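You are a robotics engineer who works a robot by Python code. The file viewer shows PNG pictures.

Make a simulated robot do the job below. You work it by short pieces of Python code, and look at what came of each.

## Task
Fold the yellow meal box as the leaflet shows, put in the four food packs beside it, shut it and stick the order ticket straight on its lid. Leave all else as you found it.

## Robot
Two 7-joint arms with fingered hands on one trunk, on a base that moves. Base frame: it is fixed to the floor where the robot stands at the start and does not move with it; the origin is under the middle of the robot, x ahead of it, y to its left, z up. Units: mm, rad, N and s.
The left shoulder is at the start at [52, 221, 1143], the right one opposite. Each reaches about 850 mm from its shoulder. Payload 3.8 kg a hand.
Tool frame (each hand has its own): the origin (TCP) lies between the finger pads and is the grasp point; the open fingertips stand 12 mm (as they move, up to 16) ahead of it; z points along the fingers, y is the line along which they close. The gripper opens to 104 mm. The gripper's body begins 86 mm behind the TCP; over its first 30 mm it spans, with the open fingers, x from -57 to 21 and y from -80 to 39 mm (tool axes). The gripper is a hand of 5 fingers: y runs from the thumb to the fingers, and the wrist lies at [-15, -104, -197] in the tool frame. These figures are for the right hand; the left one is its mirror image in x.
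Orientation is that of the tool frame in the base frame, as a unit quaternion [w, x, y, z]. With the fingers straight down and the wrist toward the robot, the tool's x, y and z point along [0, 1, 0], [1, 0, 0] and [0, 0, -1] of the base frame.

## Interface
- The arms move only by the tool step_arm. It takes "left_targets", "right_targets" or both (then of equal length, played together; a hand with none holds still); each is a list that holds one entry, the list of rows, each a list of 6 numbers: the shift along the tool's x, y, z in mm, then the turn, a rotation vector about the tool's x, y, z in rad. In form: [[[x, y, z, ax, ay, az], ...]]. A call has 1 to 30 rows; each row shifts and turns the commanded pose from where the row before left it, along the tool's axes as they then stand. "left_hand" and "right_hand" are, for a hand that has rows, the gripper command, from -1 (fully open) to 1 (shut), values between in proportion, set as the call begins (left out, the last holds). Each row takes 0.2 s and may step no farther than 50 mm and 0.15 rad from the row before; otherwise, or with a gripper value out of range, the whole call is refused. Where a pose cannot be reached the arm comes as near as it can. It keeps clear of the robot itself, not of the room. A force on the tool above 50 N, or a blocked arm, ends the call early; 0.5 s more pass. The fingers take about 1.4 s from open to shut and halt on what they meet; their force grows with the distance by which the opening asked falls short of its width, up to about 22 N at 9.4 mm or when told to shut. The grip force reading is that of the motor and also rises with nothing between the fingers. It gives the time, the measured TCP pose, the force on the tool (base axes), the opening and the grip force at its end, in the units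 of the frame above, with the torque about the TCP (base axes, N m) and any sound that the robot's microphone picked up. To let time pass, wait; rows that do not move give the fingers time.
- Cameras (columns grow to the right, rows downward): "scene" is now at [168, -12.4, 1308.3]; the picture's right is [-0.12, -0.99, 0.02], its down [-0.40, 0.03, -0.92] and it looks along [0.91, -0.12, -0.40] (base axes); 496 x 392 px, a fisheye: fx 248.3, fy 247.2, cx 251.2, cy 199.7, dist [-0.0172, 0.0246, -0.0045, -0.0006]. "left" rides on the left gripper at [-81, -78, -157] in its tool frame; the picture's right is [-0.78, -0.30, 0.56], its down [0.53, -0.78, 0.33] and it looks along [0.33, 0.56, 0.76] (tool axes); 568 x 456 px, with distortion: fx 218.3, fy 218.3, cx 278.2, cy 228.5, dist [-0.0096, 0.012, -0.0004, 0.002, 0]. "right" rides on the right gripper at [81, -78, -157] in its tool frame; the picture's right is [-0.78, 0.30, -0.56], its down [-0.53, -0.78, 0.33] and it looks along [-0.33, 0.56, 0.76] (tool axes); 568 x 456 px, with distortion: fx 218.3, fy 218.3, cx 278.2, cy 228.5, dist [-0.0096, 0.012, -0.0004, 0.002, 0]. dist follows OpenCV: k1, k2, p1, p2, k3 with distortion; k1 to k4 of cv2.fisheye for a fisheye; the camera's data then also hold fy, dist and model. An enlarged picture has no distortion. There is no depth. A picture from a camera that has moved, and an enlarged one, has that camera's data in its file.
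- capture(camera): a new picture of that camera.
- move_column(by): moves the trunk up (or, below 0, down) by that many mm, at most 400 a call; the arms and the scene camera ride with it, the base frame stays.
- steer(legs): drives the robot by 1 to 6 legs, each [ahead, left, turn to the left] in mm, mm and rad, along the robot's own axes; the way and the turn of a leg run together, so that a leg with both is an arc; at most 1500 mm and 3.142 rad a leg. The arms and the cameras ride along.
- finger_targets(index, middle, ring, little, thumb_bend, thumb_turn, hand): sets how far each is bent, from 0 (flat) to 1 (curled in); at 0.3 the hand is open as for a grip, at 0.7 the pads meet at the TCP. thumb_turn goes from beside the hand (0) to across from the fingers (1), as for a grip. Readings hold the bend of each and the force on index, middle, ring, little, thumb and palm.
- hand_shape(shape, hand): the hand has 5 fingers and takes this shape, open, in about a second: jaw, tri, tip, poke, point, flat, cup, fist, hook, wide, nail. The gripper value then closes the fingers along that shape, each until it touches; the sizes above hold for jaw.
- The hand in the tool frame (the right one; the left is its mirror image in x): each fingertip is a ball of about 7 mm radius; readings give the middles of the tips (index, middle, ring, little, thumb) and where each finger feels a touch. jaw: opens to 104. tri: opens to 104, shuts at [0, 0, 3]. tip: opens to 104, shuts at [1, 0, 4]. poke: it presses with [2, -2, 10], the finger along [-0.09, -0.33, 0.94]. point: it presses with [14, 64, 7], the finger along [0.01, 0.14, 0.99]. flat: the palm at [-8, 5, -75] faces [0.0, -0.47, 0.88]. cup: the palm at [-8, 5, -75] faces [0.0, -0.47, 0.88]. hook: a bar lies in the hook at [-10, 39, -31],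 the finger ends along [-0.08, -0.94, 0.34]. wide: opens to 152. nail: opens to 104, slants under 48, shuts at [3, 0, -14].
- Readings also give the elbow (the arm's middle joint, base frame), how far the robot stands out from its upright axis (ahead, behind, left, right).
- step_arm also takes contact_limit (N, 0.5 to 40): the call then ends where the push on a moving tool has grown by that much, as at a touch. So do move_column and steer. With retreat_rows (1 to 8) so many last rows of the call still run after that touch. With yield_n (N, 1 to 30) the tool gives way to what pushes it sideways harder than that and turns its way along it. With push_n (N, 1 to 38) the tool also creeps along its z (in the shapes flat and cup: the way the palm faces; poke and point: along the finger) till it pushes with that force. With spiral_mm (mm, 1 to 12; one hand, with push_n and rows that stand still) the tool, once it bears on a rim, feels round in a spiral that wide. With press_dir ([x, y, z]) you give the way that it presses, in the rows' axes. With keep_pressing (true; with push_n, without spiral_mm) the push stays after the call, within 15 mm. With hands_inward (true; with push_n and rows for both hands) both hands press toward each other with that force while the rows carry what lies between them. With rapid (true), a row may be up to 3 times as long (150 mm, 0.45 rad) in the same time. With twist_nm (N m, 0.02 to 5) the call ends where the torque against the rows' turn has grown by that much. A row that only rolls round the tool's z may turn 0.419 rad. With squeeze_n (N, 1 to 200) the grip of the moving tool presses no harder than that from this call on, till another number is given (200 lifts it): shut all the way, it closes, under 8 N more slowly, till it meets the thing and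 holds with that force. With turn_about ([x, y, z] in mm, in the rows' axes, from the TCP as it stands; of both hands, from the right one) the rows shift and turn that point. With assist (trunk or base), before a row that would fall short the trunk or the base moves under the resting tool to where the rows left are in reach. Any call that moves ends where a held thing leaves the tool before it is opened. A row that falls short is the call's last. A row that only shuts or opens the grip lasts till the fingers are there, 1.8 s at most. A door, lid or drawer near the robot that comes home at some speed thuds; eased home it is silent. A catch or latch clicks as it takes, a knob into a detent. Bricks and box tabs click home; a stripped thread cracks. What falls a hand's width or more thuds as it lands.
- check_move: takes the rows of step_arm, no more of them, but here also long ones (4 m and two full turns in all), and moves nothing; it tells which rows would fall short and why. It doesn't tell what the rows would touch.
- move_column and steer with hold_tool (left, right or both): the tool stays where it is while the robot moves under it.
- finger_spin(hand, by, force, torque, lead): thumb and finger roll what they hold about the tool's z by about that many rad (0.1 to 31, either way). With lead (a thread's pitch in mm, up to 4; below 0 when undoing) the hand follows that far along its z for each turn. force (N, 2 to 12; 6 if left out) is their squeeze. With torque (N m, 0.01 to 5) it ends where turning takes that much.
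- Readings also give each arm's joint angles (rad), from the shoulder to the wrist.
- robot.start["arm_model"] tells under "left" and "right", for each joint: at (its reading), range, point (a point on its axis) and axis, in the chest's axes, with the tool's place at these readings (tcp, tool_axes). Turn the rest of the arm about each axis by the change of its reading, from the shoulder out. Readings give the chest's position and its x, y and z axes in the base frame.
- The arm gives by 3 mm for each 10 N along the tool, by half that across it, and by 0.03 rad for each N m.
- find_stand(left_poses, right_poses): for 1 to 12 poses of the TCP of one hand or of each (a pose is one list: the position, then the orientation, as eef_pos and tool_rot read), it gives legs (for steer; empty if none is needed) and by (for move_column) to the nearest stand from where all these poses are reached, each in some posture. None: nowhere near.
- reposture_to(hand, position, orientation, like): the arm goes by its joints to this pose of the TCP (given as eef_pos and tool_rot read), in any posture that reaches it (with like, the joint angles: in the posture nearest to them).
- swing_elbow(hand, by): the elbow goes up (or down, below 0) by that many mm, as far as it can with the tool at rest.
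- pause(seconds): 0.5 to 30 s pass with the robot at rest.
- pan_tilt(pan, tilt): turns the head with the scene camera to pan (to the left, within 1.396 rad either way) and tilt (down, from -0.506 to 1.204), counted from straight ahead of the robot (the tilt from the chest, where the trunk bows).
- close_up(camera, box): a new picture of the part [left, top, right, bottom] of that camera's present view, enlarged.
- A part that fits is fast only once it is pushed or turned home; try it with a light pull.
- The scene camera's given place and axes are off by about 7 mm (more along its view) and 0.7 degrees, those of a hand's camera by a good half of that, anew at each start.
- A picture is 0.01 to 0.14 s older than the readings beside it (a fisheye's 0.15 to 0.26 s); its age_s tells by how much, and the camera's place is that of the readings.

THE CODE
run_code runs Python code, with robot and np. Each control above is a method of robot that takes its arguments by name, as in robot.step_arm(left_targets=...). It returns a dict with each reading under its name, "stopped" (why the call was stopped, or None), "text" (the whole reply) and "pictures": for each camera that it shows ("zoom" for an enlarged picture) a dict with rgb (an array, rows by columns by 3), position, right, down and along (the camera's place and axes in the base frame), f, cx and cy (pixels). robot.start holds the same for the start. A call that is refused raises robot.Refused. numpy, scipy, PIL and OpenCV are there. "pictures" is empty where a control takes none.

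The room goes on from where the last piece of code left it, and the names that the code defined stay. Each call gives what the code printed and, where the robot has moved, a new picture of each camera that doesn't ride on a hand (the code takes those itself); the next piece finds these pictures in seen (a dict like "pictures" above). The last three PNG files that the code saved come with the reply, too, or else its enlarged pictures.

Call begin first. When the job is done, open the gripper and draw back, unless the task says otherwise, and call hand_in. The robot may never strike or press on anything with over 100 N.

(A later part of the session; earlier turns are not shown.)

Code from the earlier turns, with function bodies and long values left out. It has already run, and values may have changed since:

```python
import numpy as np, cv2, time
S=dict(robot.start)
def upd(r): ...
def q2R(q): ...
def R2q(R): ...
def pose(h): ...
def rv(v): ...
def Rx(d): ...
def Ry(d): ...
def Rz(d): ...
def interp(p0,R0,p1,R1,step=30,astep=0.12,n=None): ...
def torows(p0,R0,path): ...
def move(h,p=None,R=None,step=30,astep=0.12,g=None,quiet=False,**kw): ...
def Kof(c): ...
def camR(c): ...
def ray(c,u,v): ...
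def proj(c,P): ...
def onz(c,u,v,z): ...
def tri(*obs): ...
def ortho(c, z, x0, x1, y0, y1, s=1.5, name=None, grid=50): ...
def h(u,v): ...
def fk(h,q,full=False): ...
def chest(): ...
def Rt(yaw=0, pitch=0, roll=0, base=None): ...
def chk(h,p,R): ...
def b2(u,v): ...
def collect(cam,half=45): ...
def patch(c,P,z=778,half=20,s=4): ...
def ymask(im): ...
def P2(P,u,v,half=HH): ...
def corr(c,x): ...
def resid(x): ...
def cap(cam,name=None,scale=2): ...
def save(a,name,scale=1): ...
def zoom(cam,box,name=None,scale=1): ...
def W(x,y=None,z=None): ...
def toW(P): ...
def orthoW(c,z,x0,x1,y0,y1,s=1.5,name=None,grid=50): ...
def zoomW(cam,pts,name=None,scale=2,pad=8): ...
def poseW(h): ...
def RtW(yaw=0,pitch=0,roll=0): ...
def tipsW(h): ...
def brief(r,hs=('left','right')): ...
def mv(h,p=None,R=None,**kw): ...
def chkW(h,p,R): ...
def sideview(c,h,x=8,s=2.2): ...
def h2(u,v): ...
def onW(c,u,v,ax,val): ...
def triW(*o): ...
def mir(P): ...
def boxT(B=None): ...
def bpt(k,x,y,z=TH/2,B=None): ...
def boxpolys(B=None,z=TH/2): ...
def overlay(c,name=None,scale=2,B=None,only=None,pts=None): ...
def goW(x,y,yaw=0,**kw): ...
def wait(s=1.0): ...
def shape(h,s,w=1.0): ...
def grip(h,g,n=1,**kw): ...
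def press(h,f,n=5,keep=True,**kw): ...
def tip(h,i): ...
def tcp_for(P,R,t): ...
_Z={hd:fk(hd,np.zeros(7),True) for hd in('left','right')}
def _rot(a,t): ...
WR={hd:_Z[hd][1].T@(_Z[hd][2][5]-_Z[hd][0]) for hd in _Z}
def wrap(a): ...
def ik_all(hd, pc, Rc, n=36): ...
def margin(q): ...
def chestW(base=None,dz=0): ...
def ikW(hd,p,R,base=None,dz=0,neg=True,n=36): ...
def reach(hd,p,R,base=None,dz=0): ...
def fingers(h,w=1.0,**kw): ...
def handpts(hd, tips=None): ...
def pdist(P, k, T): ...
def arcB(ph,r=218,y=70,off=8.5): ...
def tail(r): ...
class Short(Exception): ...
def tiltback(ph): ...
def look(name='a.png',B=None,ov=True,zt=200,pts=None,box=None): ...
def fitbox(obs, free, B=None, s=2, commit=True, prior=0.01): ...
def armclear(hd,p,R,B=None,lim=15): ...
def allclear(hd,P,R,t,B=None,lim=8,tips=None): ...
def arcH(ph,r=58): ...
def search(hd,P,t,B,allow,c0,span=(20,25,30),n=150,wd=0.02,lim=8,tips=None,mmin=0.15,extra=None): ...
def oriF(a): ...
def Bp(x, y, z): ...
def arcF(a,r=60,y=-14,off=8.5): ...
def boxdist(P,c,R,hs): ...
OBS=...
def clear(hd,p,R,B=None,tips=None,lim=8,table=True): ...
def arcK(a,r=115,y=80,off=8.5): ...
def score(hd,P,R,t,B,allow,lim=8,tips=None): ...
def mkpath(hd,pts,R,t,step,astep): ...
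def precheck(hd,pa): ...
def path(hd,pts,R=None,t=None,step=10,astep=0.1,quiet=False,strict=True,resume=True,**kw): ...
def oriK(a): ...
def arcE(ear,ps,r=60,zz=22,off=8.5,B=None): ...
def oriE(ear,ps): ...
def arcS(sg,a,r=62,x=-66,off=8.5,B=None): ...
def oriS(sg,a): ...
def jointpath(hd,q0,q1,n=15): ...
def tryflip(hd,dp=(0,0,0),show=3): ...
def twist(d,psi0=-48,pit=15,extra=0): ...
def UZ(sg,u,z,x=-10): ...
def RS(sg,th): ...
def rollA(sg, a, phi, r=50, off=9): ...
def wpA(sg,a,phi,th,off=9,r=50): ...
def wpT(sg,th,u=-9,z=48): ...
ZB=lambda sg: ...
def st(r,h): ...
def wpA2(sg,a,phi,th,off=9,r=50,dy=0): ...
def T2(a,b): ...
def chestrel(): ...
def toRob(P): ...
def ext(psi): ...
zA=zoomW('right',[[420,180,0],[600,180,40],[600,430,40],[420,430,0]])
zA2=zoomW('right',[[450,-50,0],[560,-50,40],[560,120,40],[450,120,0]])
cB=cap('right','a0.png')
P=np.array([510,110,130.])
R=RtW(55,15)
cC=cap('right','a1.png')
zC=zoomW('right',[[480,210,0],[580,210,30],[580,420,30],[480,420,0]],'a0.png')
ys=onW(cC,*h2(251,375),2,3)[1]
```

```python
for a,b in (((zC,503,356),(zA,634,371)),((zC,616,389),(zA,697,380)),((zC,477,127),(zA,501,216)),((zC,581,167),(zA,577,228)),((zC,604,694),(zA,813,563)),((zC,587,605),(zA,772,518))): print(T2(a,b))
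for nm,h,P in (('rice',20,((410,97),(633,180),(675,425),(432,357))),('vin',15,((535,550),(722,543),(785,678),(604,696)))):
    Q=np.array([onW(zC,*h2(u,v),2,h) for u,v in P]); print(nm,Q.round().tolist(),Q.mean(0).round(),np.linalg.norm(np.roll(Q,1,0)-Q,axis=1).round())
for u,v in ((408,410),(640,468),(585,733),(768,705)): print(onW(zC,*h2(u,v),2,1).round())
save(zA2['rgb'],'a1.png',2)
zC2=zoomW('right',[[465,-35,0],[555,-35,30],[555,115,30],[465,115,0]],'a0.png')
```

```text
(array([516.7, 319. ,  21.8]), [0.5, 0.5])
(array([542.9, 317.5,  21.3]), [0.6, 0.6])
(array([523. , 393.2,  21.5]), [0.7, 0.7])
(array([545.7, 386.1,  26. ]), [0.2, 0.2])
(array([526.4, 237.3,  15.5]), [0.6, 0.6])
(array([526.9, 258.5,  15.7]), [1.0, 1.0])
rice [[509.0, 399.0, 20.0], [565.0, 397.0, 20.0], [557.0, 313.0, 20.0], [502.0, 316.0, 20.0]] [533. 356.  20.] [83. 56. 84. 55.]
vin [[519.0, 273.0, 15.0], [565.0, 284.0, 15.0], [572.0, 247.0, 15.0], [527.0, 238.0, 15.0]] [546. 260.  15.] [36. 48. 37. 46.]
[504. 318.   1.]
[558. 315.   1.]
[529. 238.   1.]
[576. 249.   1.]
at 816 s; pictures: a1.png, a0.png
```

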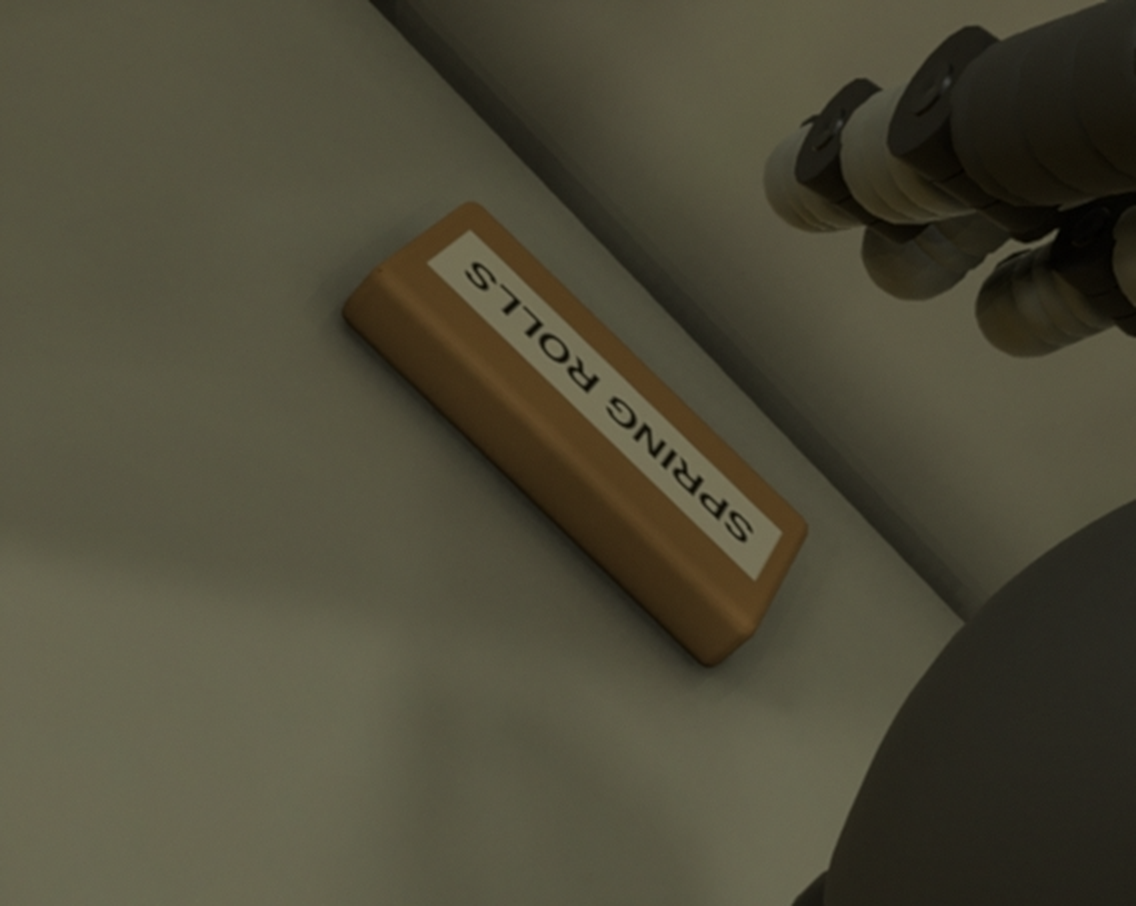

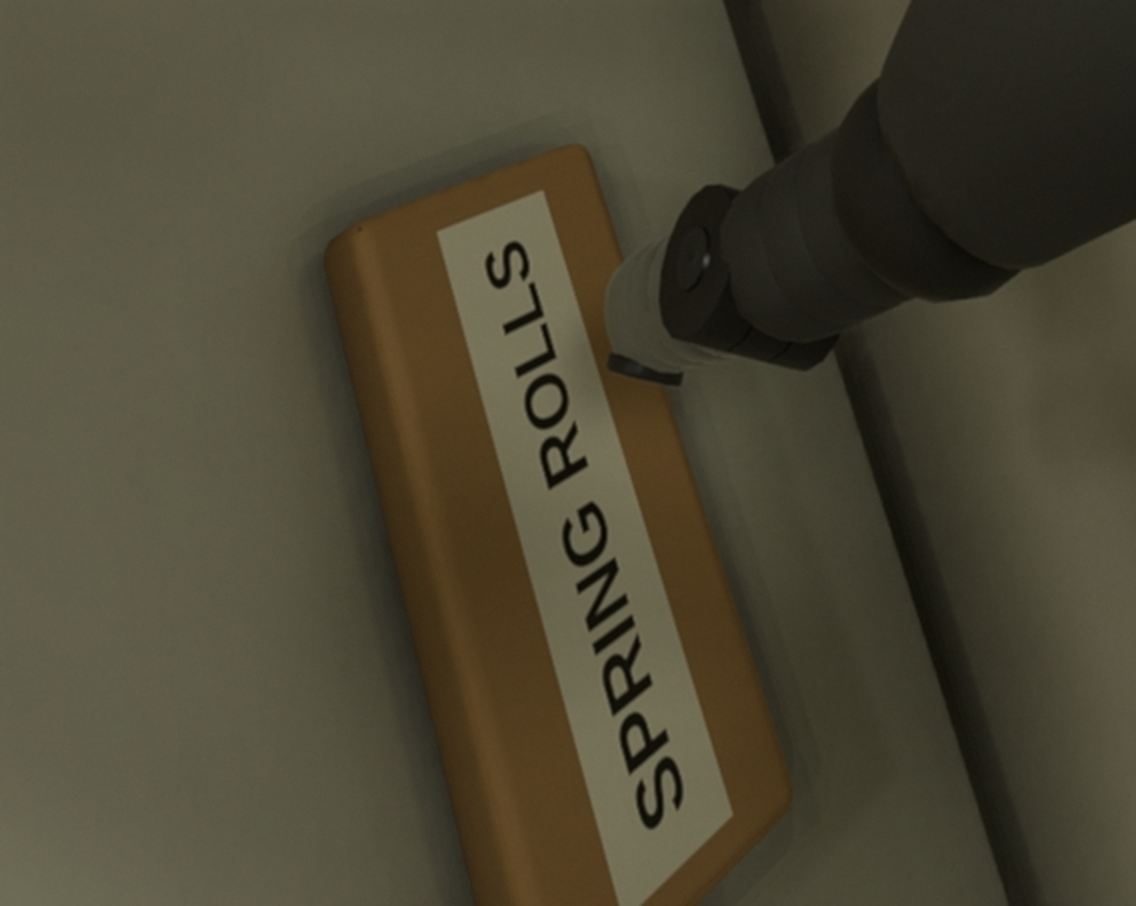

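```python
for a,b in (((zC2,437,232),(zA2,428,264)),((zC2,543,191),(zA2,469,231)),((zC2,733,813),(zA2,783,532))): print(T2(a,b))
print([onW(zA2,*h2(u,v),2,2).round() for u,v in ((340,315),(708,670))],[onW(zA2,*h2(u,v),2,19).round() for u,v in ((470,198),(812,528),(750,634),(380,269))])
del OBS['banana']
OBS['strut']=(np.array([352.,288,80]),Ry(-15),np.array([52.,4,85]))
OBS['wallB']=(np.array([700.,0,0]),Rz(1.1),np.array([89.,1500,1500]))
def armobs(w,el,lim=40):
    P=np.linspace(w,el,16); rad=np.r_[42,38,np.linspace(26,36,12),48,55]; out={}
    for k,(c_,Ro,hs) in OBS.items():
        d=(boxdist(P,c_,Ro,hs)-rad).min()
        if d<lim: out[k+'/arm']=round(d)
    return out
for P,yaw in (([510,46,15],5),([200,-100,15],50),([220,-30,15],50),([150,-150,15],50),([260,60,15],50)):
    P=np.array(P,float); R=RtW(yaw); print(P,reach('right',P,R),clear('right',P,R,lim=3))
```

```text
(array([494.3,  89.8,  20.1]), [0.8, 0.8])
(array([518.9,  92.3,  19.3]), [0.5, 0.5])
(array([529.2, -17.5,  19.6]), [0.6, 0.6])
[array([479.,  94.,   2.]), array([491., -28.,   2.])] [array([531., 100.,  19.]), array([543., -23.,  19.]), array([489., -27.,  19.]), array([480.,  94.,  19.])]
[510.  46.  15.] D=554 wrist=[407.  22. 212.] m=1.01 q=[-0.14  0.92  0.76  1.14  0.68 -1.    0.28] el=[ 88. -60. 214.] {}
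[ 200. -100.   15.] D=404 wrist=[ 144. -190.  212.] m=0.44 q=[-0.66  0.03  1.47  1.92  1.35 -1.4  -0.97] el=[-177. -133.  167.] {}
[220. -30.  15.] D=378 wrist=[ 164. -120.  212.] m=0.48 q=[-0.63  0.08  1.33  2.03  1.23 -1.33 -0.78] el=[-161. -129.  160.] {}
[ 150. -150.   15.] D=409 wrist=[  94. -240.  212.] m=0.33 q=[-0.54 -0.08  1.69  1.9   1.32 -1.61 -1.16] el=[-197. -101.  146.] {}
[260.  60.  15.] D=376 wrist=[204. -30. 212.] m=0.47 q=[-0.55  0.25  1.13  2.04  1.06 -1.26 -0.53] el=[-106. -121.  150.] {}
at 816 s; pictures: none, as the robot has not moved
```

```python
hd='right'; Rg=RtW(5.5,-2); pg=np.array([510.5,40.5,15.])
path(hd,[(np.array([500,50,90.]),Rg),pg+[0,0,45]],step=20,astep=0.14,g=-0.45,quiet=True)
cr=cap('right'); overlay(cr,'a1.png',pts=list(tipsW(hd))+[[511,36.5,20]])
path(hd,[pg],step=8,contact_limit=5,quiet=True)
r=grip(hd,1,3,squeeze_n=8); r=wait(0.5); st(r,hd); print(S['right_width'])
path(hd,[pg+[0,0,25]],step=6,quiet=True); r=wait(0.5); brief(r,(hd,))
cr=cap('right','a0.png')
```

```text
t=825.4 F [ 0.5 -0.1  0.5] ff [4.0, 2.2, 2.0, 0.0, 7.9, 0.0] y [29.4, 28.6, 28.4, 24.7, -37.3] None []
48.8
t=827.3 stopped=None ['left_mean force: [0.19, -0.2, -0.14]', 'right_mean force: [0.28, -0.02, -1.13]', 'right_touch: [[6.1, 23.1, 4.3], [-11.2, 23.1, 4.2], [-27.7, 22.9, -0.4], -, [0.1, -31.8, 4.0]]']
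 right pW=[510.5  41.7  40. ] z=[-0.03 -0.   -1.  ] y=[ 1.    0.09 -0.03] F=[-0.6 -0.6 -1.7] w=48.7 ff=[3.6, 2.1, 2.4, 0.0, 8.0, 0.0]
at 827 s; pictures: scene, a1.png, a0.png
```

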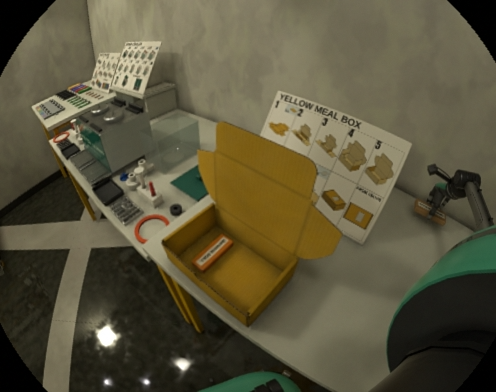

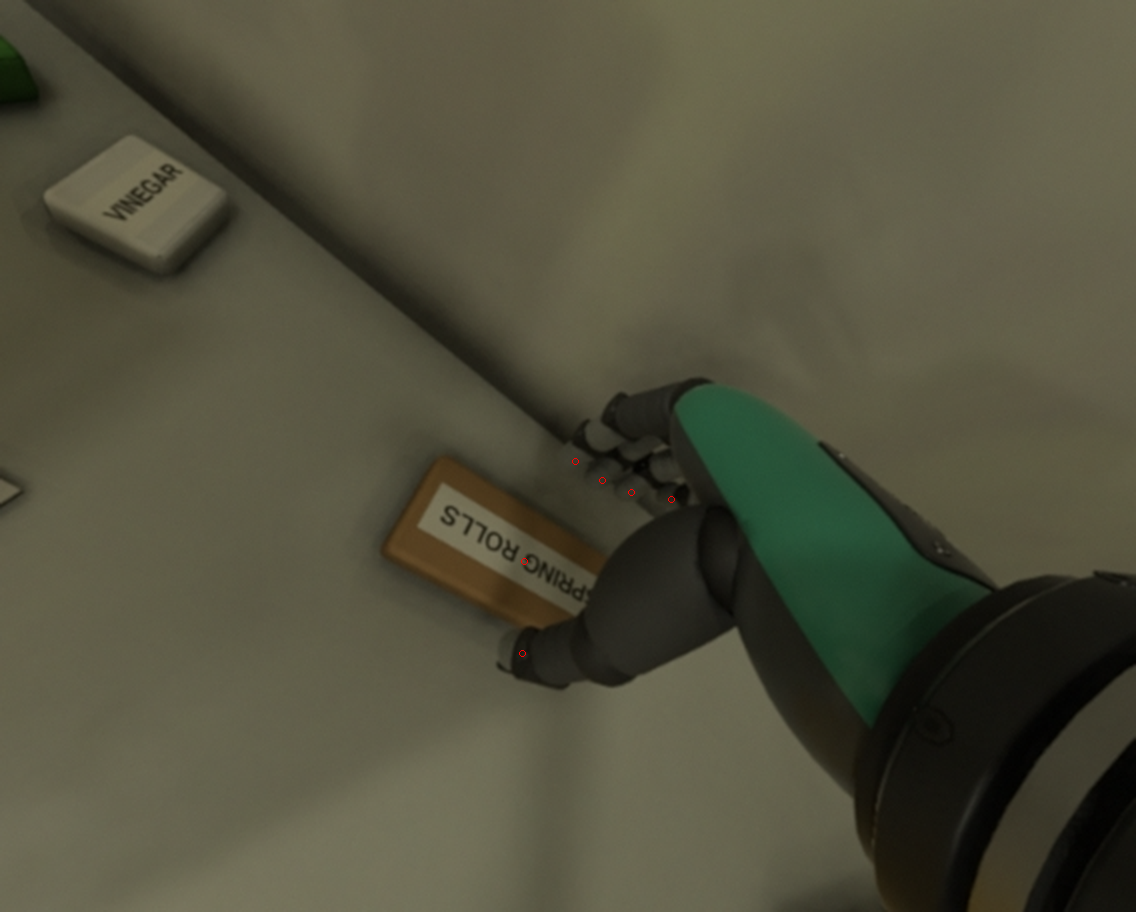

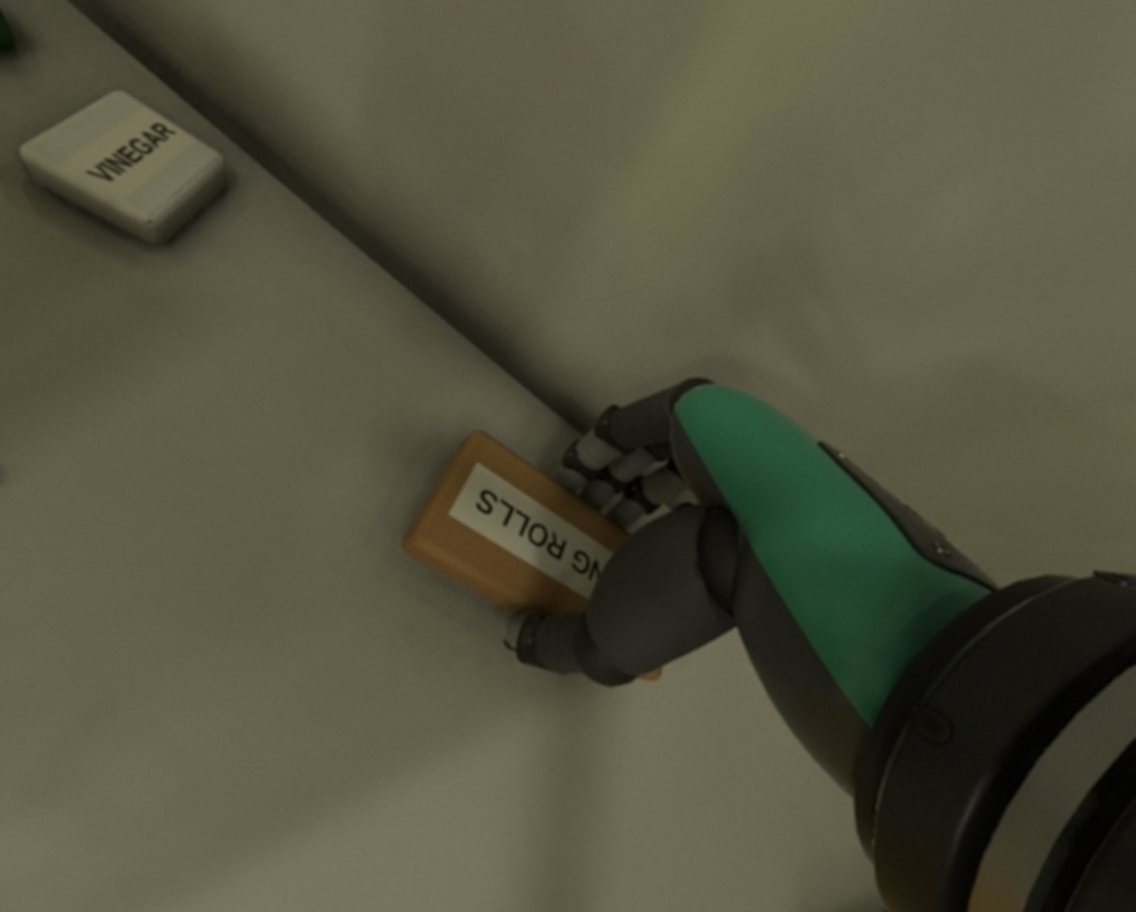

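```python
STG={}
def setdown(hd,p,R,gopen,up=70):
    path(hd,[(p+[0,0,9],R)],step=12,quiet=True)
    r=path(hd,[p+[0,0,-4]],step=3,contact_limit=2.5,quiet=True)
    r=grip(hd,gopen,4); p1,R1=poseW(hd)
    path(hd,[p1+[0,0,22],p1+[0,0,up]],step=15,quiet=True); return p1,R1
Rs=RtW(50,-2); ps=np.array([165,-165,15.])
path(hd,[(np.array([330,-30,55.]),RtW(25,-2)),(ps+[0,0,35],Rs)],step=25,astep=0.12,quiet=True)
STG['spring']=setdown(hd,ps,Rs,-0.35)
cr=cap('right','a0.png')
```

```text
t=833.8 stopped=stopped in row 5 (right hand): the force on the tool changed by as much as was asked; the commanded pose now lies on the row's line, as far along as the tool got ['right_touch: [[5.5, 23.4, 3.8], [-10.6, 23.1, 2.9], [-27.3, 21.4, 0.4], -, [-0.3, -31.7, 2.9]]', "stopped in row 5 (right hand): the force on the tool changed by as much as was asked; the commanded pose now lies on the row's line, as far along as the tool got"]
 right pW=[ 163.4 -164.1   14.7] z=[-0.02 -0.03 -1.  ] y=[ 0.64  0.77 -0.04] F=[0.4 1.1 0.1] w=49.1 ff=[4.2, 3.1, 1.1, 0.1, 8.0, 0.0]
  pt [ 163.4 -164.1   14.7] q [-0.826, -0.007, 1.499, 1.827, 1.504, -1.377, -1.122]
at 837 s; pictures: scene, a0.png
```

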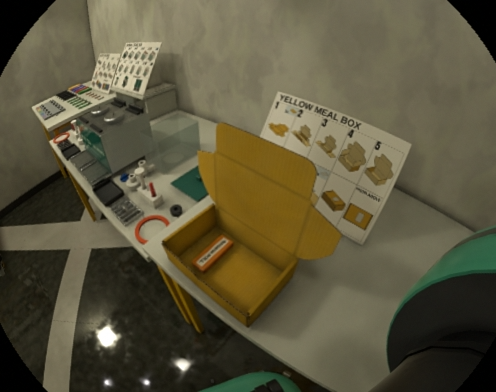

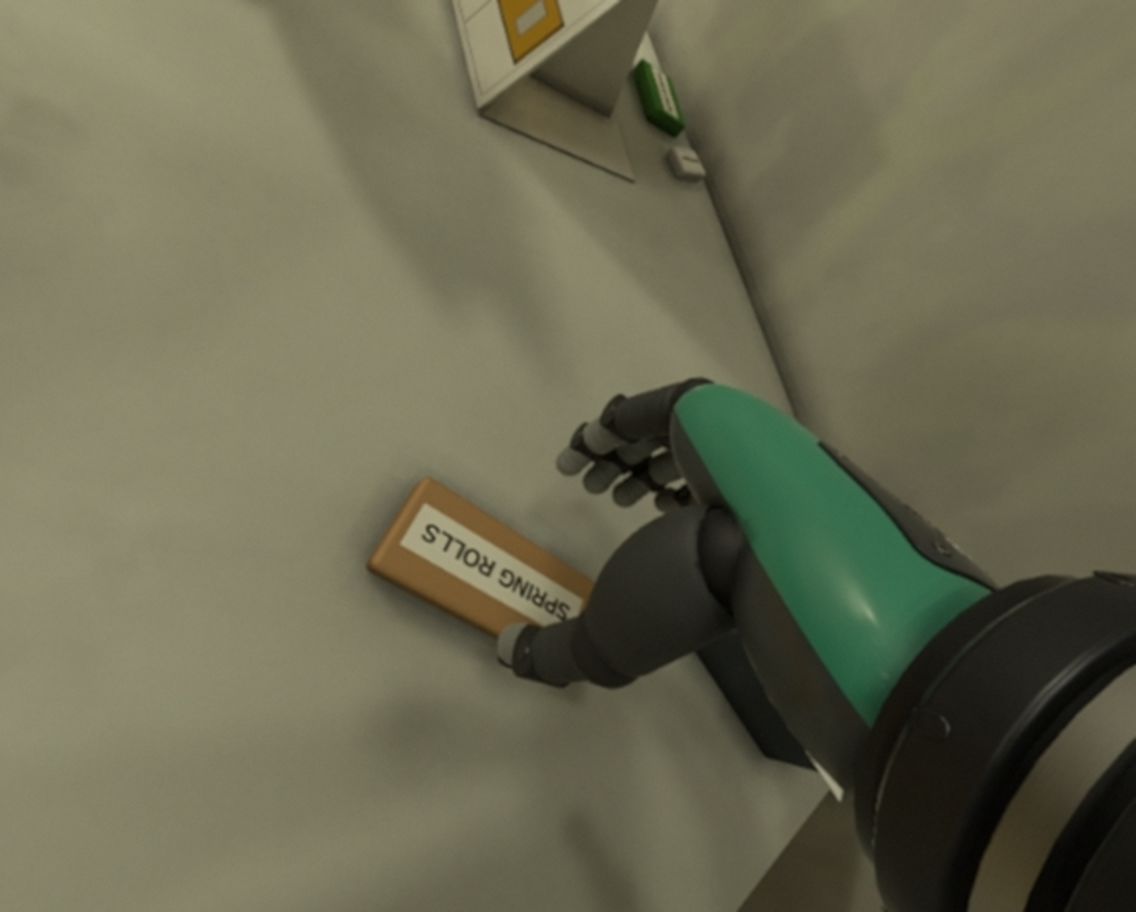

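```python
path(hd,[(np.array([400,0,200.]),RtW(50,20))],step=25,astep=0.14,quiet=True)
r=upd(robot.move_column(by=-90)); print(chestrel(),r['stopped'],tail(r))
shape(hd,'hook',0.5); print(S['right_bend'])
fingers(hd,1.0,index=0.3,middle=0.3,ring=0.27,little=0.3)
tp=np.array(S[hd+'_fingertips'],float); tk=(tp[0]+tp[1])/2
def evalpose(P,ang,t,base=None):
    R=RtW(*ang); p=tcp_for(P,R,t); s=ikW(hd,p,R,base,n=18); w=p+R@WR[hd]
    s=[a for a in s if a[0]>0.1]
    o={k:v for k,v in clear(hd,p,R,lim=20).items() if not k.startswith('table/f')}
    c_,C=chestW(base); D=np.linalg.norm(w-(C@_Z[hd][2][1]+c_))
    if not s: return ang,round(D),'noik',o
    return ang,round(D),w.round(),o,[ (a[2].round().tolist(),armobs(w,a[2])) for a in (min(s,key=lambda a:a[2][2]),min(s,key=lambda a:a[2][1]))]
for P in ([540,294,10],[537,412,11]):
    for ang in ((55,25,0),(65,25,0),(75,25,0),(65,35,0),(75,35,0),(80,35,-10),(80,35,10)):
        print(evalpose(np.array(P,float),ang,tk))
```

```text
(43, 1062, np.float64(14.8), [-141.0, 315.0], [447.0, 366.0, 506.0, 780.0]) None []
right hook [[7.7, 33.2, -16.5], [-10.2, 36.8, -10.1], [-27.7, 30.5, -14.5], [-46.0, 22.2, -30.2], [50.1, 48.1, -42.2]]
[0.6, 0.53, 0.58, 0.67, 0.77, 0.13]
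right [0.7, 0.47, 0.54, 0.71, 0.77, 0.13] [[5.6, 21.7, -9.2], [-11.1, 41.9, -3.5], [-27.2, 33.4, -9.7], [-43.7, 14.8, -23.9], [50.1, 48.1, -42.2]]
((55, 25, 0), 561, array([433., 120., 125.]), {}, [([108.0, 132.0, 76.0], {}), ([148.0, -25.0, 205.0], {})])
((65, 25, 0), 591, array([465., 104., 125.]), {'wallB/f3p': 18}, [([136.0, 109.0, 109.0], {}), ([163.0, 5.0, 215.0], {})])
((75, 25, 0), 624, 'noik', {'wallB/f3p': 13})
((65, 35, 0), 595, array([458.,  89.,  88.]), {}, [([129.0, 98.0, 99.0], {}), ([150.0, 5.0, 170.0], {})])
((75, 35, 0), 630, 'noik', {'wallB/f3p': 15})
((80, 35, -10), 635, 'noik', {'table/thp': 19, 'wallB/f3d': 17})
((80, 35, 10), 662, 'noik', {'wallB/palm': 4})
((55, 25, 0), 574, array([430., 238., 126.]), {'strut/cam': -9}, [([113.0, 155.0, 87.0], {'leaflet/arm': -30, 'strut/arm': 16}), ([168.0, 48.0, 186.0], {'leaflet/arm': -3, 'strut/arm': 16})])
((65, 25, 0), 600, array([462., 222., 126.]), {'wallB/f3p': 19, 'strut/cam': -29}, [([142.0, 143.0, 124.0], {'leaflet/arm': -19}), ([176.0, 77.0, 201.0], {'leaflet/arm': 6})])
((75, 25, 0), 631, 'noik', {'wallB/f3p': 14, 'strut/cam': -15})
((65, 35, 0), 601, array([455., 207.,  89.]), {'strut/cam': -32}, [([134.0, 134.0, 110.0], {'leaflet/arm': -6}), ([161.0, 74.0, 159.0], {'leaflet/arm': 19})])
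((75, 35, 0), 634, 'noik', {'wallB/f3p': 15, 'strut/cam': -8})
((80, 35, -10), 638, 'noik', {'wallB/f3d': 18, 'strut/cam': 1})
((80, 35, 10), 664, 'noik', {'wallB/palm': 5, 'strut/cam': 15})
at 846 s; pictures: scene
```

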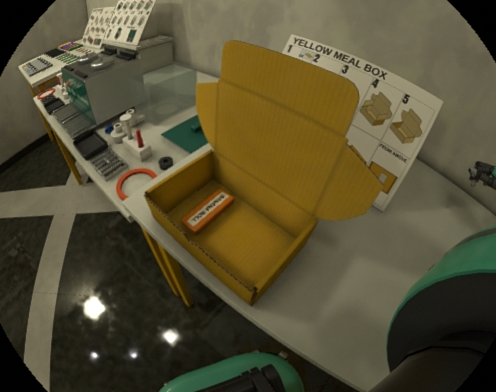

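```python
wait(0.5); print(S['right_bend'],S['right_fingertips'],S['right_finger forces'])
shape(hd,'jaw',1.0)
fingers(hd,1.0,thumb_turn=0.1,thumb_bend=0.3)
fingers(hd,0.6,index=0.24,middle=0.26,ring=0.2,little=0.15)
cr=cap('right','a0.png')
```

```text
[0.71, 0.45, 0.52, 0.69, 0.77, 0.13] [[6.0, 17.3, -7.1], [-10.8, 41.8, -1.7], [-27.4, 34.7, -8.4], [-43.9, 17.1, -23.7], [50.1, 48.1, -42.2]] [0.1, 0.0, 0.0, 0.0, 0.0, 0.0]
right jaw [[5.7, 56.7, 3.9], [-10.6, 59.4, 3.3], [-26.8, 59.1, -0.1], [-43.1, 57.0, -19.2], [-0.6, -59.2, 2.5]]
right [0.31, 0.3, 0.3, 0.32, 0.3, 0.86] [[5.7, 56.7, 3.9], [-10.6, 59.4, 3.3], [-26.8, 59.1, -0.1], [-43.3, 55.9, -18.0], [19.4, -60.9, -0.5]]
right [0.32, 0.26, 0.2, 0.21, 0.28, 0.71] [[5.9, 55.8, 3.5], [-10.8, 65.4, 3.1], [-28.7, 72.9, -5.0], [-46.6, 64.3, -23.8], [41.9, -60.6, -5.6]]
at 853 s; pictures: scene, a0.png
```

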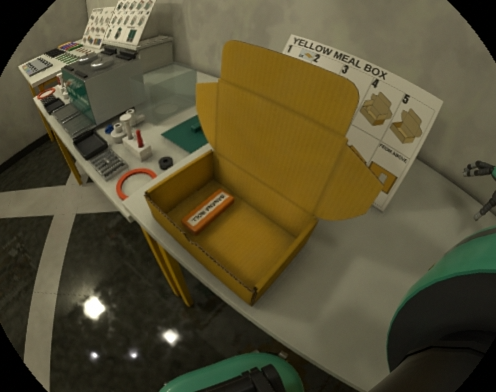

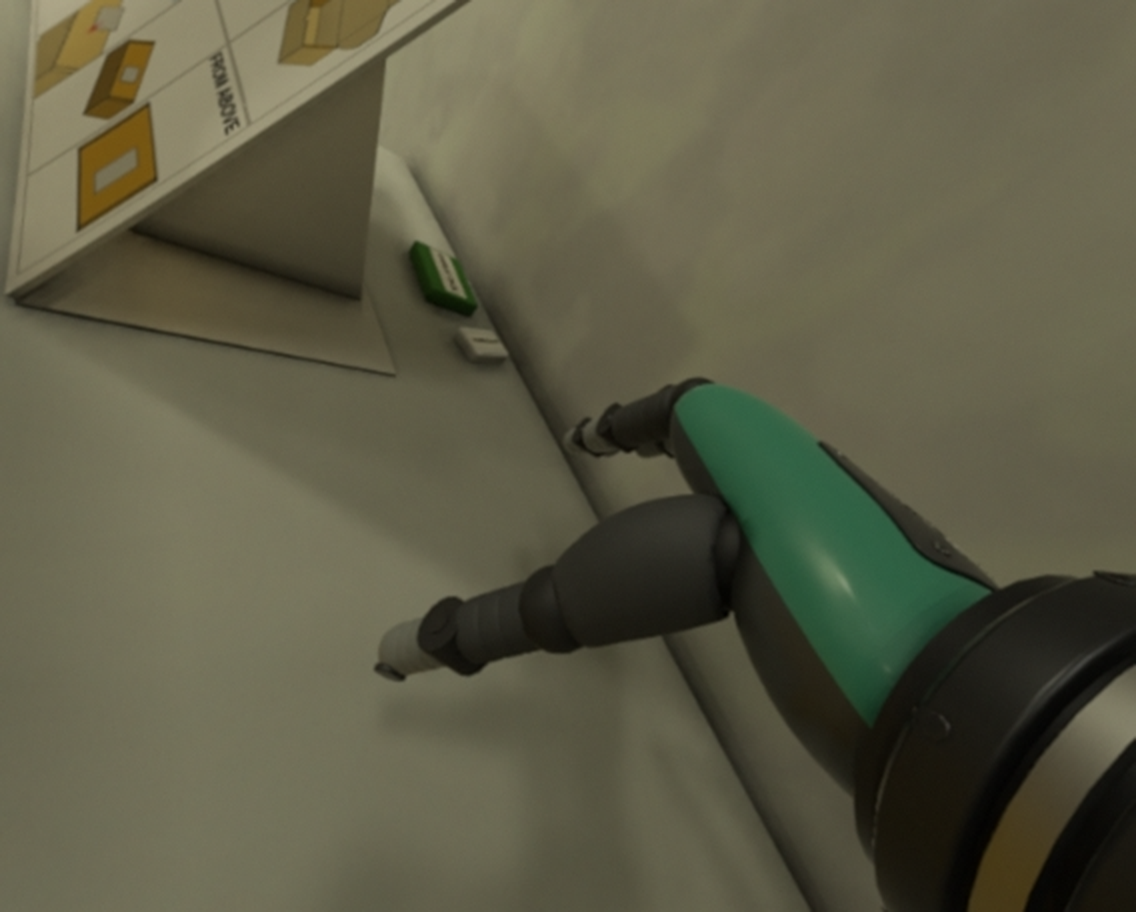

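```python
fingers(hd,2.0,thumb_turn=0.13,thumb_bend=0.75,index=0.26,middle=0.26,ring=0.2,little=0.15)
wait(1.0); print(S['right_bend'],S['right_fingertips'])
```

```text
right [0.32, 0.26, 0.2, 0.14, 0.77, 0.25] [[5.3, 54.5, 4.0], [-10.8, 65.4, 3.1], [-28.7, 72.9, -5.0], [-47.9, 67.4, -26.7], [79.9, -5.3, -27.9]]
[0.33, 0.26, 0.2, 0.14, 0.77, 0.22] [[6.0, 53.3, 5.1], [-10.8, 65.4, 3.1], [-28.7, 72.9, -5.0], [-47.9, 67.4, -26.7], [86.0, 3.2, -40.2]]
at 857 s; pictures: scene
```

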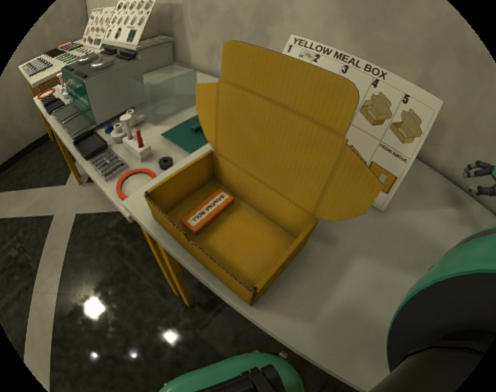

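```python
fingers(hd,2.5,thumb_bend=0.95,index=0.17)
wait(1.0); print(S['right_bend'],S['right_fingertips'])
tp=np.array(S[hd+'_fingertips'],float); tk=(tp[0]+tp[1])/2
for P in ([540,294,10],[532,335,28]):
    for ang in ((55,20,0),(65,20,0),(65,30,0),(72,20,-8),(72,30,-8)):
        print(evalpose(np.array(P,float),ang,tk))
```

```text
right [0.32, 0.26, 0.2, 0.14, 0.96, 0.22] [[7.5, 55.4, 3.6], [-10.8, 65.4, 3.1], [-28.7, 72.9, -5.0], [-47.9, 67.4, -26.7], [43.9, 36.8, -46.7]]
[0.32, 0.26, 0.2, 0.14, 0.96, 0.22] [[7.5, 55.4, 3.6], [-10.8, 65.4, 3.1], [-28.7, 72.9, -5.0], [-47.9, 67.4, -26.7], [43.9, 36.8, -46.7]]
((55, 20, 0), 546, array([423., 103., 142.]), {'leaflet/cam': 13, 'wallB/f3d': 16}, [([102.0, 78.0, 69.0], {}), ([138.0, -47.0, 211.0], {})])
((65, 20, 0), 580, array([458.,  86., 142.]), {'wallB/f3d': 11}, [([131.0, 103.0, 102.0], {}), ([156.0, -18.0, 223.0], {})])
((65, 30, 0), 584, array([449.,  68., 101.]), {'table/thp': 11, 'table/thd': 12, 'wallB/f3d': 14}, [([121.0, 90.0, 89.0], {}), ([140.0, -20.0, 173.0], {})])
((72, 20, -8), 588, array([466.,  83., 143.]), {'wallB/f3d': 13}, [([138.0, 98.0, 113.0], {}), ([160.0, -8.0, 225.0], {})])
((72, 30, -8), 599, array([465.,  63., 102.]), {'table/thp': 8, 'table/thd': 9, 'wallB/f3d': 15}, [([137.0, 82.0, 111.0], {}), ([152.0, -0.0, 182.0], {})])
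((55, 20, 0), 536, array([415., 144., 160.]), {'leaflet/cam': -3}, [([101.0, 108.0, 67.0], {'leaflet/arm': 35}), ([143.0, -36.0, 205.0], {})])
((65, 20, 0), 569, array([450., 127., 160.]), {'leaflet/cam': 15, 'wallB/f3d': 19}, [([128.0, 90.0, 98.0], {}), ([157.0, -13.0, 220.0], {})])
((65, 30, 0), 570, array([441., 109., 119.]), {}, [([114.0, 121.0, 82.0], {}), ([151.0, -20.0, 207.0], {})])
((72, 20, -8), 577, array([458., 124., 161.]), {}, [([133.0, 128.0, 107.0], {}), ([161.0, -5.0, 224.0], {})])
((72, 30, -8), 585, array([457., 104., 120.]), {}, [([129.0, 111.0, 99.0], {}), ([150.0, -0.0, 176.0], {})])
at 862 s; pictures: scene
```

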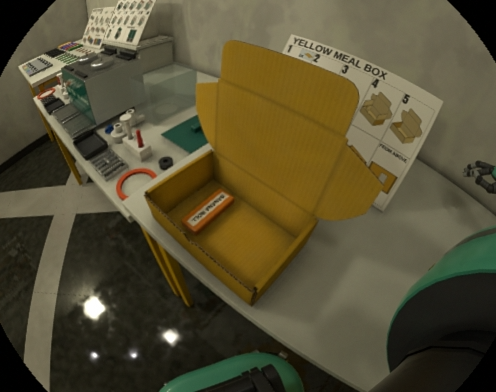

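```python
fingers(hd,0.8,little=0.5,ring=0.32)
tp=np.array(S[hd+'_fingertips'],float); tk=(tp[0]+tp[1])/2
Rv=RtW(62,22); Pv=np.array([543,296,10.5])
path(hd,[(np.array([500,120,70.]),Rv),Pv+[-10,-70,36]],t=tk,step=20,astep=0.12); print(toW(S['right_elbow']).round())
path(hd,[Pv+[0,0,28]],t=tk,step=10,contact_limit=4); print(toW(S['right_elbow']).round(), tipsW(hd).round())
cr=cap('right'); overlay(cr,'a1.png',pts=list(tipsW(hd))+[[519,273,15],[565,284,15],[502,316,21],[557,313,21]])
```

```text
right [0.33, 0.26, 0.32, 0.4, 0.97, 0.22] [[7.4, 54.6, 3.5], [-10.8, 65.4, 3.1], [-28.4, 57.2, 1.3], [-42.9, 47.3, -13.8], [46.0, 36.7, -45.0]]
t=867.0 stopped=None []
 right pW=[506.  176.4  26.1] z=[ 0.18  0.33 -0.93] y=[0.44 0.82 0.37] F=[-0.3 -0.2  0.4] w=50.3 ff=[0.0, 0.0, 0.0, 0.0, 0.0, 0.1]
  pt [534.4 225.8  45.3] q [0.098, 0.937, 0.946, 1.105, 1.484, -1.169, -0.993]
[115. -16. 116.]
t=870.3 stopped=None []
 right pW=[514.4 246.1  18.8] z=[ 0.18  0.33 -0.93] y=[0.44 0.82 0.37] F=[-0.   0.3 -0.5] w=51.0 ff=[0.0, 0.0, 0.0, 0.0, 0.0, 0.0]
  pt [542.8 295.5  38.1] q [0.244, 0.972, 0.693, 1.079, 1.477, -1.038, -0.915]
[133.   9. 122.] [[539. 311.  53.]
 [553. 296.  40.]
 [565. 280.  39.]
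 [570. 259.  49.]
 [482. 283.  73.]]
at 870 s; pictures: scene, a1.png
```

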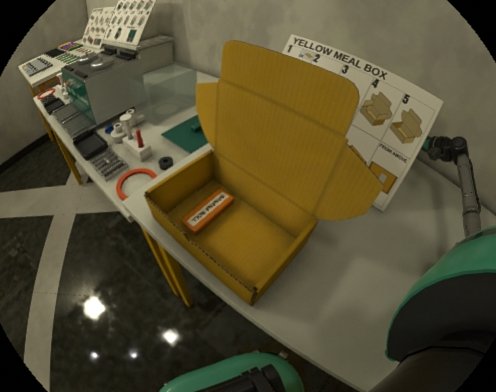

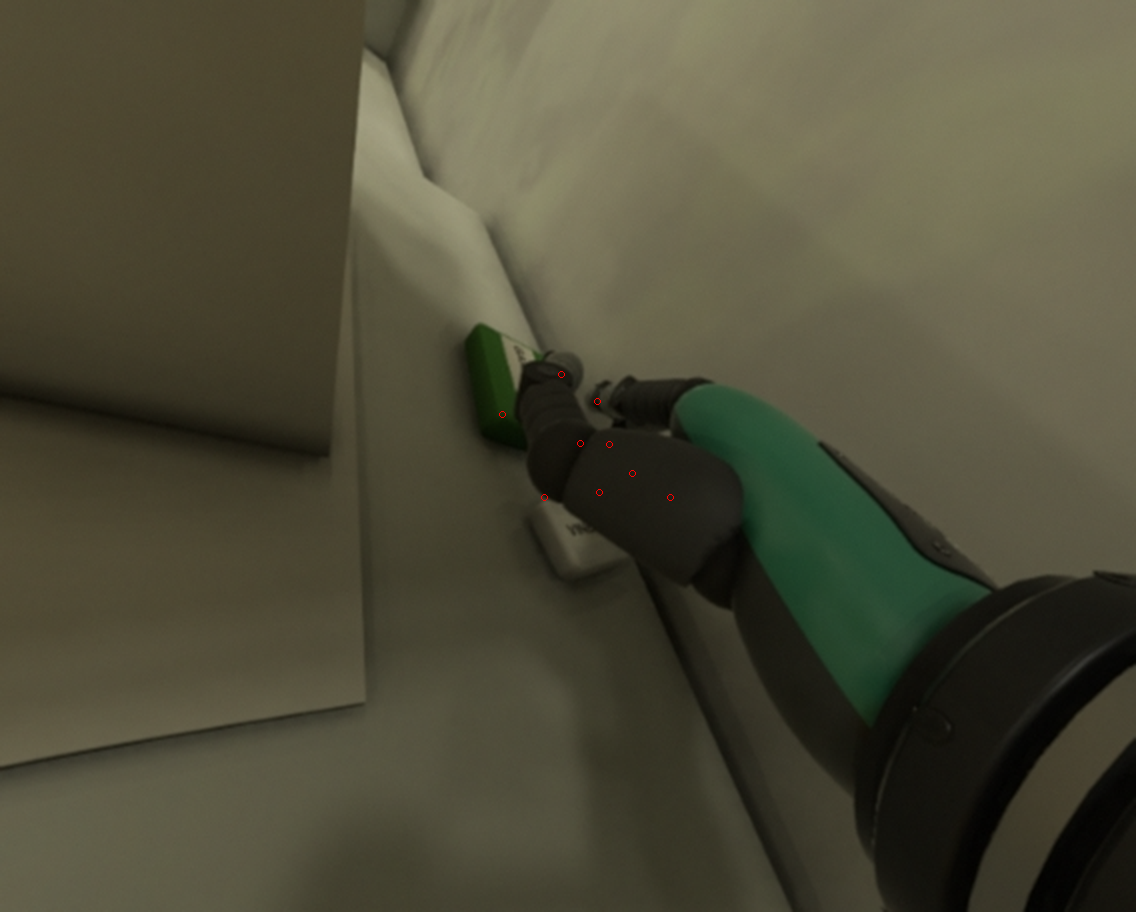

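```python
fingers(hd,1.5,index=0.3,ring=0.19); print(tipsW(hd).round())
wait(1.0); print(tipsW(hd).round())
```

```text
right [0.32, 0.26, 0.22, 0.39, 0.98, 0.23] [[5.5, 55.9, 3.9], [-10.8, 65.4, 3.1], [-29.7, 72.3, -4.5], [-43.4, 47.5, -14.3], [45.2, 38.5, -44.9]]
[[535. 296.  36.]
 [553. 296.  40.]
 [571. 290.  50.]
 [571. 260.  50.]
 [483. 284.  75.]]
[[535. 296.  36.]
 [553. 296.  40.]
 [571. 290.  50.]
 [571. 263.  52.]
 [483. 284.  75.]]
at 874 s; pictures: scene
```

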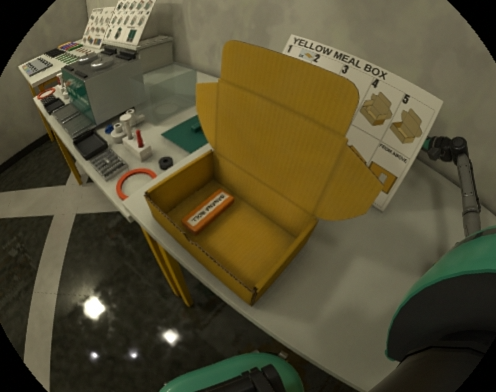

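```python
r=path(hd,[Pv+[0,0,1.5]],t=tk,step=4,contact_limit=3); print(tipsW(hd).round())
if not r['stopped']:
    r=path(hd,[Pv+[-8,-45,1.5]],t=tk,step=6,quiet=True); st(r,hd); cr=cap('right','a1.png')
    r=path(hd,[Pv+[-45,-200,1.5]],t=tk,step=10,quiet=True); st(r,hd)
    p,R=poseW(hd); path(hd,[p+[2,6,8],p+[15,20,70]],step=12,quiet=True)
cr=cap('right','a0.png')
```

```text
t=875.9 stopped=None []
 right pW=[514.3 245.9  -7.8] z=[ 0.18  0.33 -0.93] y=[0.44 0.82 0.37] F=[-0.3  0.6  0.5] w=50.4 ff=[0.0, 0.0, 0.0, 0.0, 0.0, 0.0]
  pt [542.6 295.2  11.6] q [0.267, 0.941, 0.672, 1.035, 1.482, -1.014, -0.976]
[[534. 296.  11.]
 [553. 295.  14.]
 [571. 290.  23.]
 [570. 259.  24.]
 [483. 284.  48.]]
t=878.0 F [-0.6 -0.8  0.1] ff [0.1, 0.0, 0.0, 0.1, 0.1, 0.0] y [56.7, 65.4, 72.3, 47.1, 38.5] None []
t=881.7 F [ 0.4  0.2 -0.3] ff [0.0, 0.0, 0.0, 0.0, 0.0, 0.1] y [56.7, 65.4, 72.3, 49.0, 37.9] None []
at 884 s; pictures: scene, a1.png, a0.png
```

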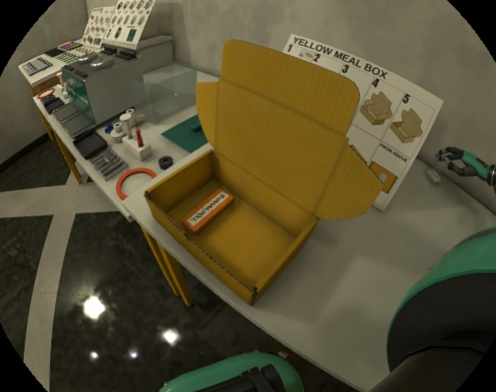

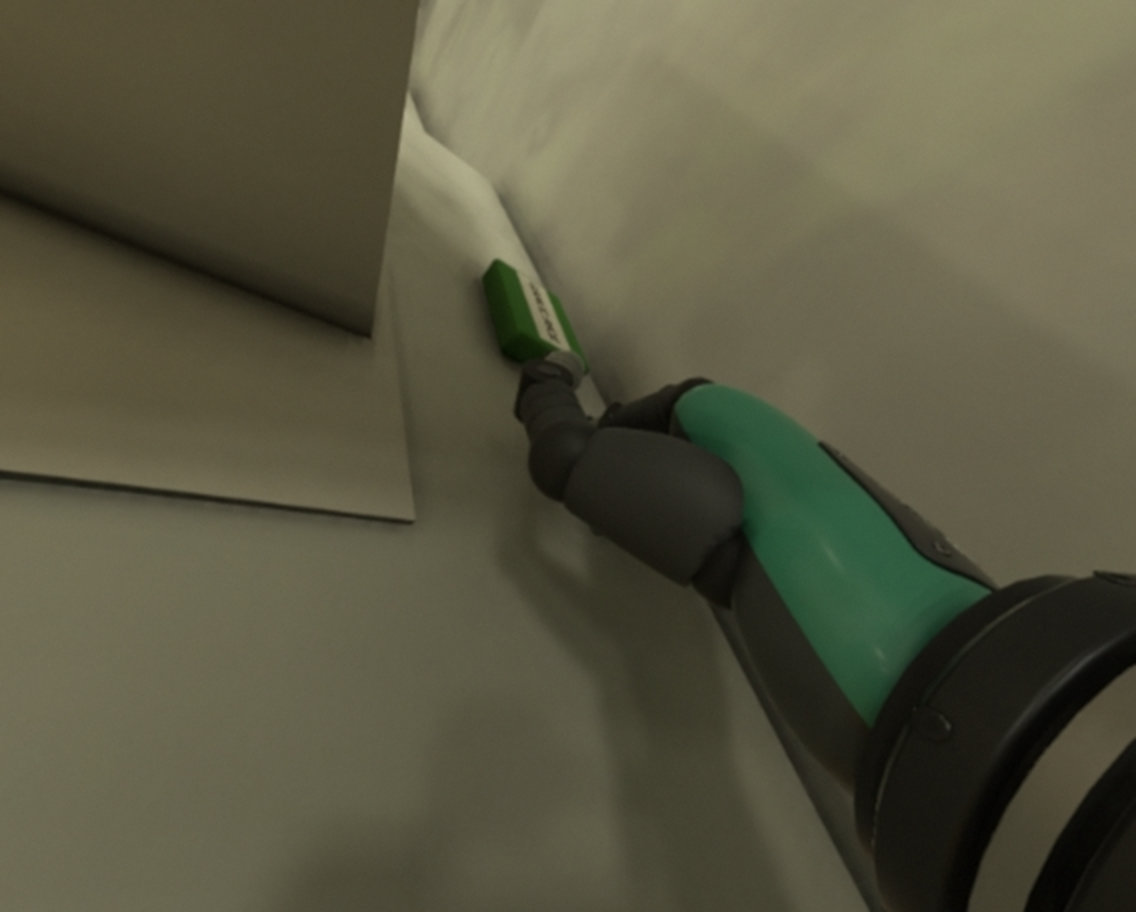

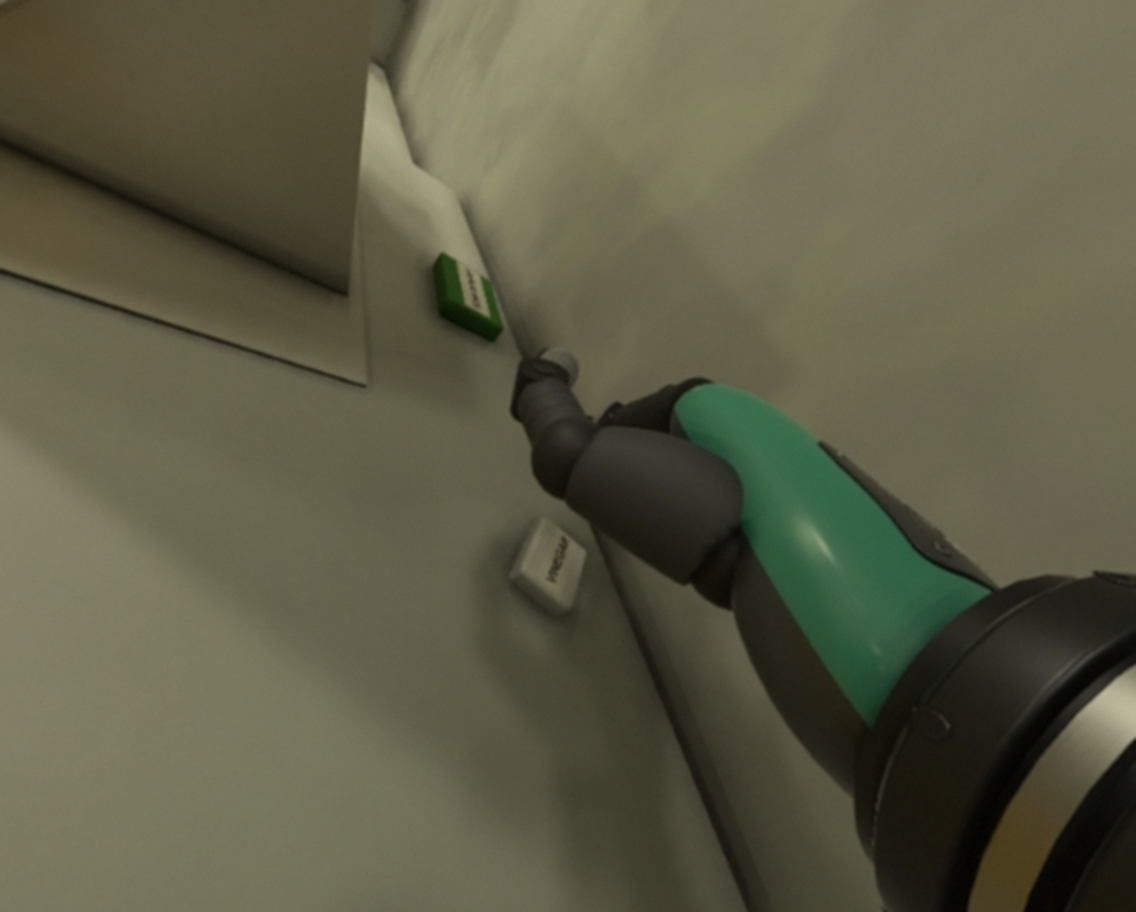

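```python
print([onW(cr,*h2(u,v),2,15).round() for u,v in ((543,517),(587,552),(567,612),(520,577))])
Rr_=RtW(67,27); Pr=np.array([533,337,28.])
print(evalpose(Pr,(67,27,0),tk))
path(hd,[(Pr+[-5,-80,22],Rr_),Pr+[0,0,14]],t=tk,step=15,quiet=True); print(toW(S['right_elbow']).round(),armobs(poseW(hd)[0]+poseW(hd)[1]@WR[hd],toW(S['right_elbow'])))
r=path(hd,[Pr+[0,0,-7]],t=tk,step=2,contact_limit=2.5); print(tipsW(hd).round())
r=wait(0.5); st(r,hd); print(S['right_touch'] if 'right_touch' in r else None)
```

```text
[array([533., 115.,  15.]), array([562.,  93.,  15.]), array([527.,  55.,  15.]), array([501.,  75.,  15.])]
((67, 27, 0), 577, array([452., 113., 132.]), {}, [([125.0, 120.0, 94.0], {}), ([158.0, -10.0, 213.0], {})])
[136.  28. 122.] {}
t=890.0 stopped=stopped in row 11 (right hand): the force on the tool changed by as much as was asked; the commanded pose now lies on the row's line, as far along as the tool got ['right_touch: [[6.6, 56.8, 8.1], -, -, -, -]', "stopped in row 11 (right hand): the force on the tool changed by as much as was asked; the commanded pose now lies on the row's line, as far along as the tool got"]
 right pW=[510.3 287.4   1.2] z=[ 0.18  0.42 -0.89] y=[0.34 0.82 0.46] F=[-0.1  0.1 -0.4] w=49.9 ff=[0.6, 0.0, 0.0, 0.0, 0.0, 0.0]
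  pt [533.2 337.2  26. ] q [0.379, 0.937, 0.579, 0.969, 1.604, -1.014, -1.117]
[[525. 339.  25.]
 [543. 338.  29.]
 [562. 333.  39.]
 [564. 305.  38.]
 [473. 317.  57.]]
t=890.5 F [0.1 0.2 0.9] ff [0.2, 0.0, 0.0, 0.1, 0.0, 0.0] y [60.1, 65.4, 72.3, 49.2, 37.1] None []
None
at 890 s; pictures: scene
```

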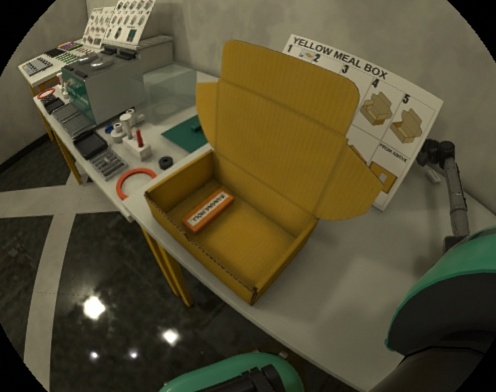

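```python
r=path(hd,[np.array([533,337,21.])],t=tk,step=3,quiet=True); st(r,hd); print(tail(r))
r=path(hd,[np.array([527,297,21.])],t=tk,step=8,quiet=True); st(r,hd); print(tail(r))
cr=cap('right'); overlay(cr,'a1.png',pts=[[509,399,21],[565,397,21],[502,316,21],[557,313,21]])
```

```text
t=891.4 F [-1.1 -0.3  2.1] ff [0.6, 1.3, 0.1, 0.0, 0.1, 0.0] y [63.6, 66.7, 72.3, 49.2, 37.7] None []
['right_touch: [[8.2, 60.4, 6.1], [-11.1, 64.1, 7.7], -, -, -]']
t=892.9 F [-1.   1.3  3.8] ff [1.0, 2.4, 0.0, 0.0, 0.1, 0.0] y [63.3, 65.9, 72.3, 48.1, 37.6] None []
['right_touch: [[8.1, 61.4, 5.9], [-10.4, 64.4, 7.9], -, -, -]']
at 893 s; pictures: scene, a1.png
```

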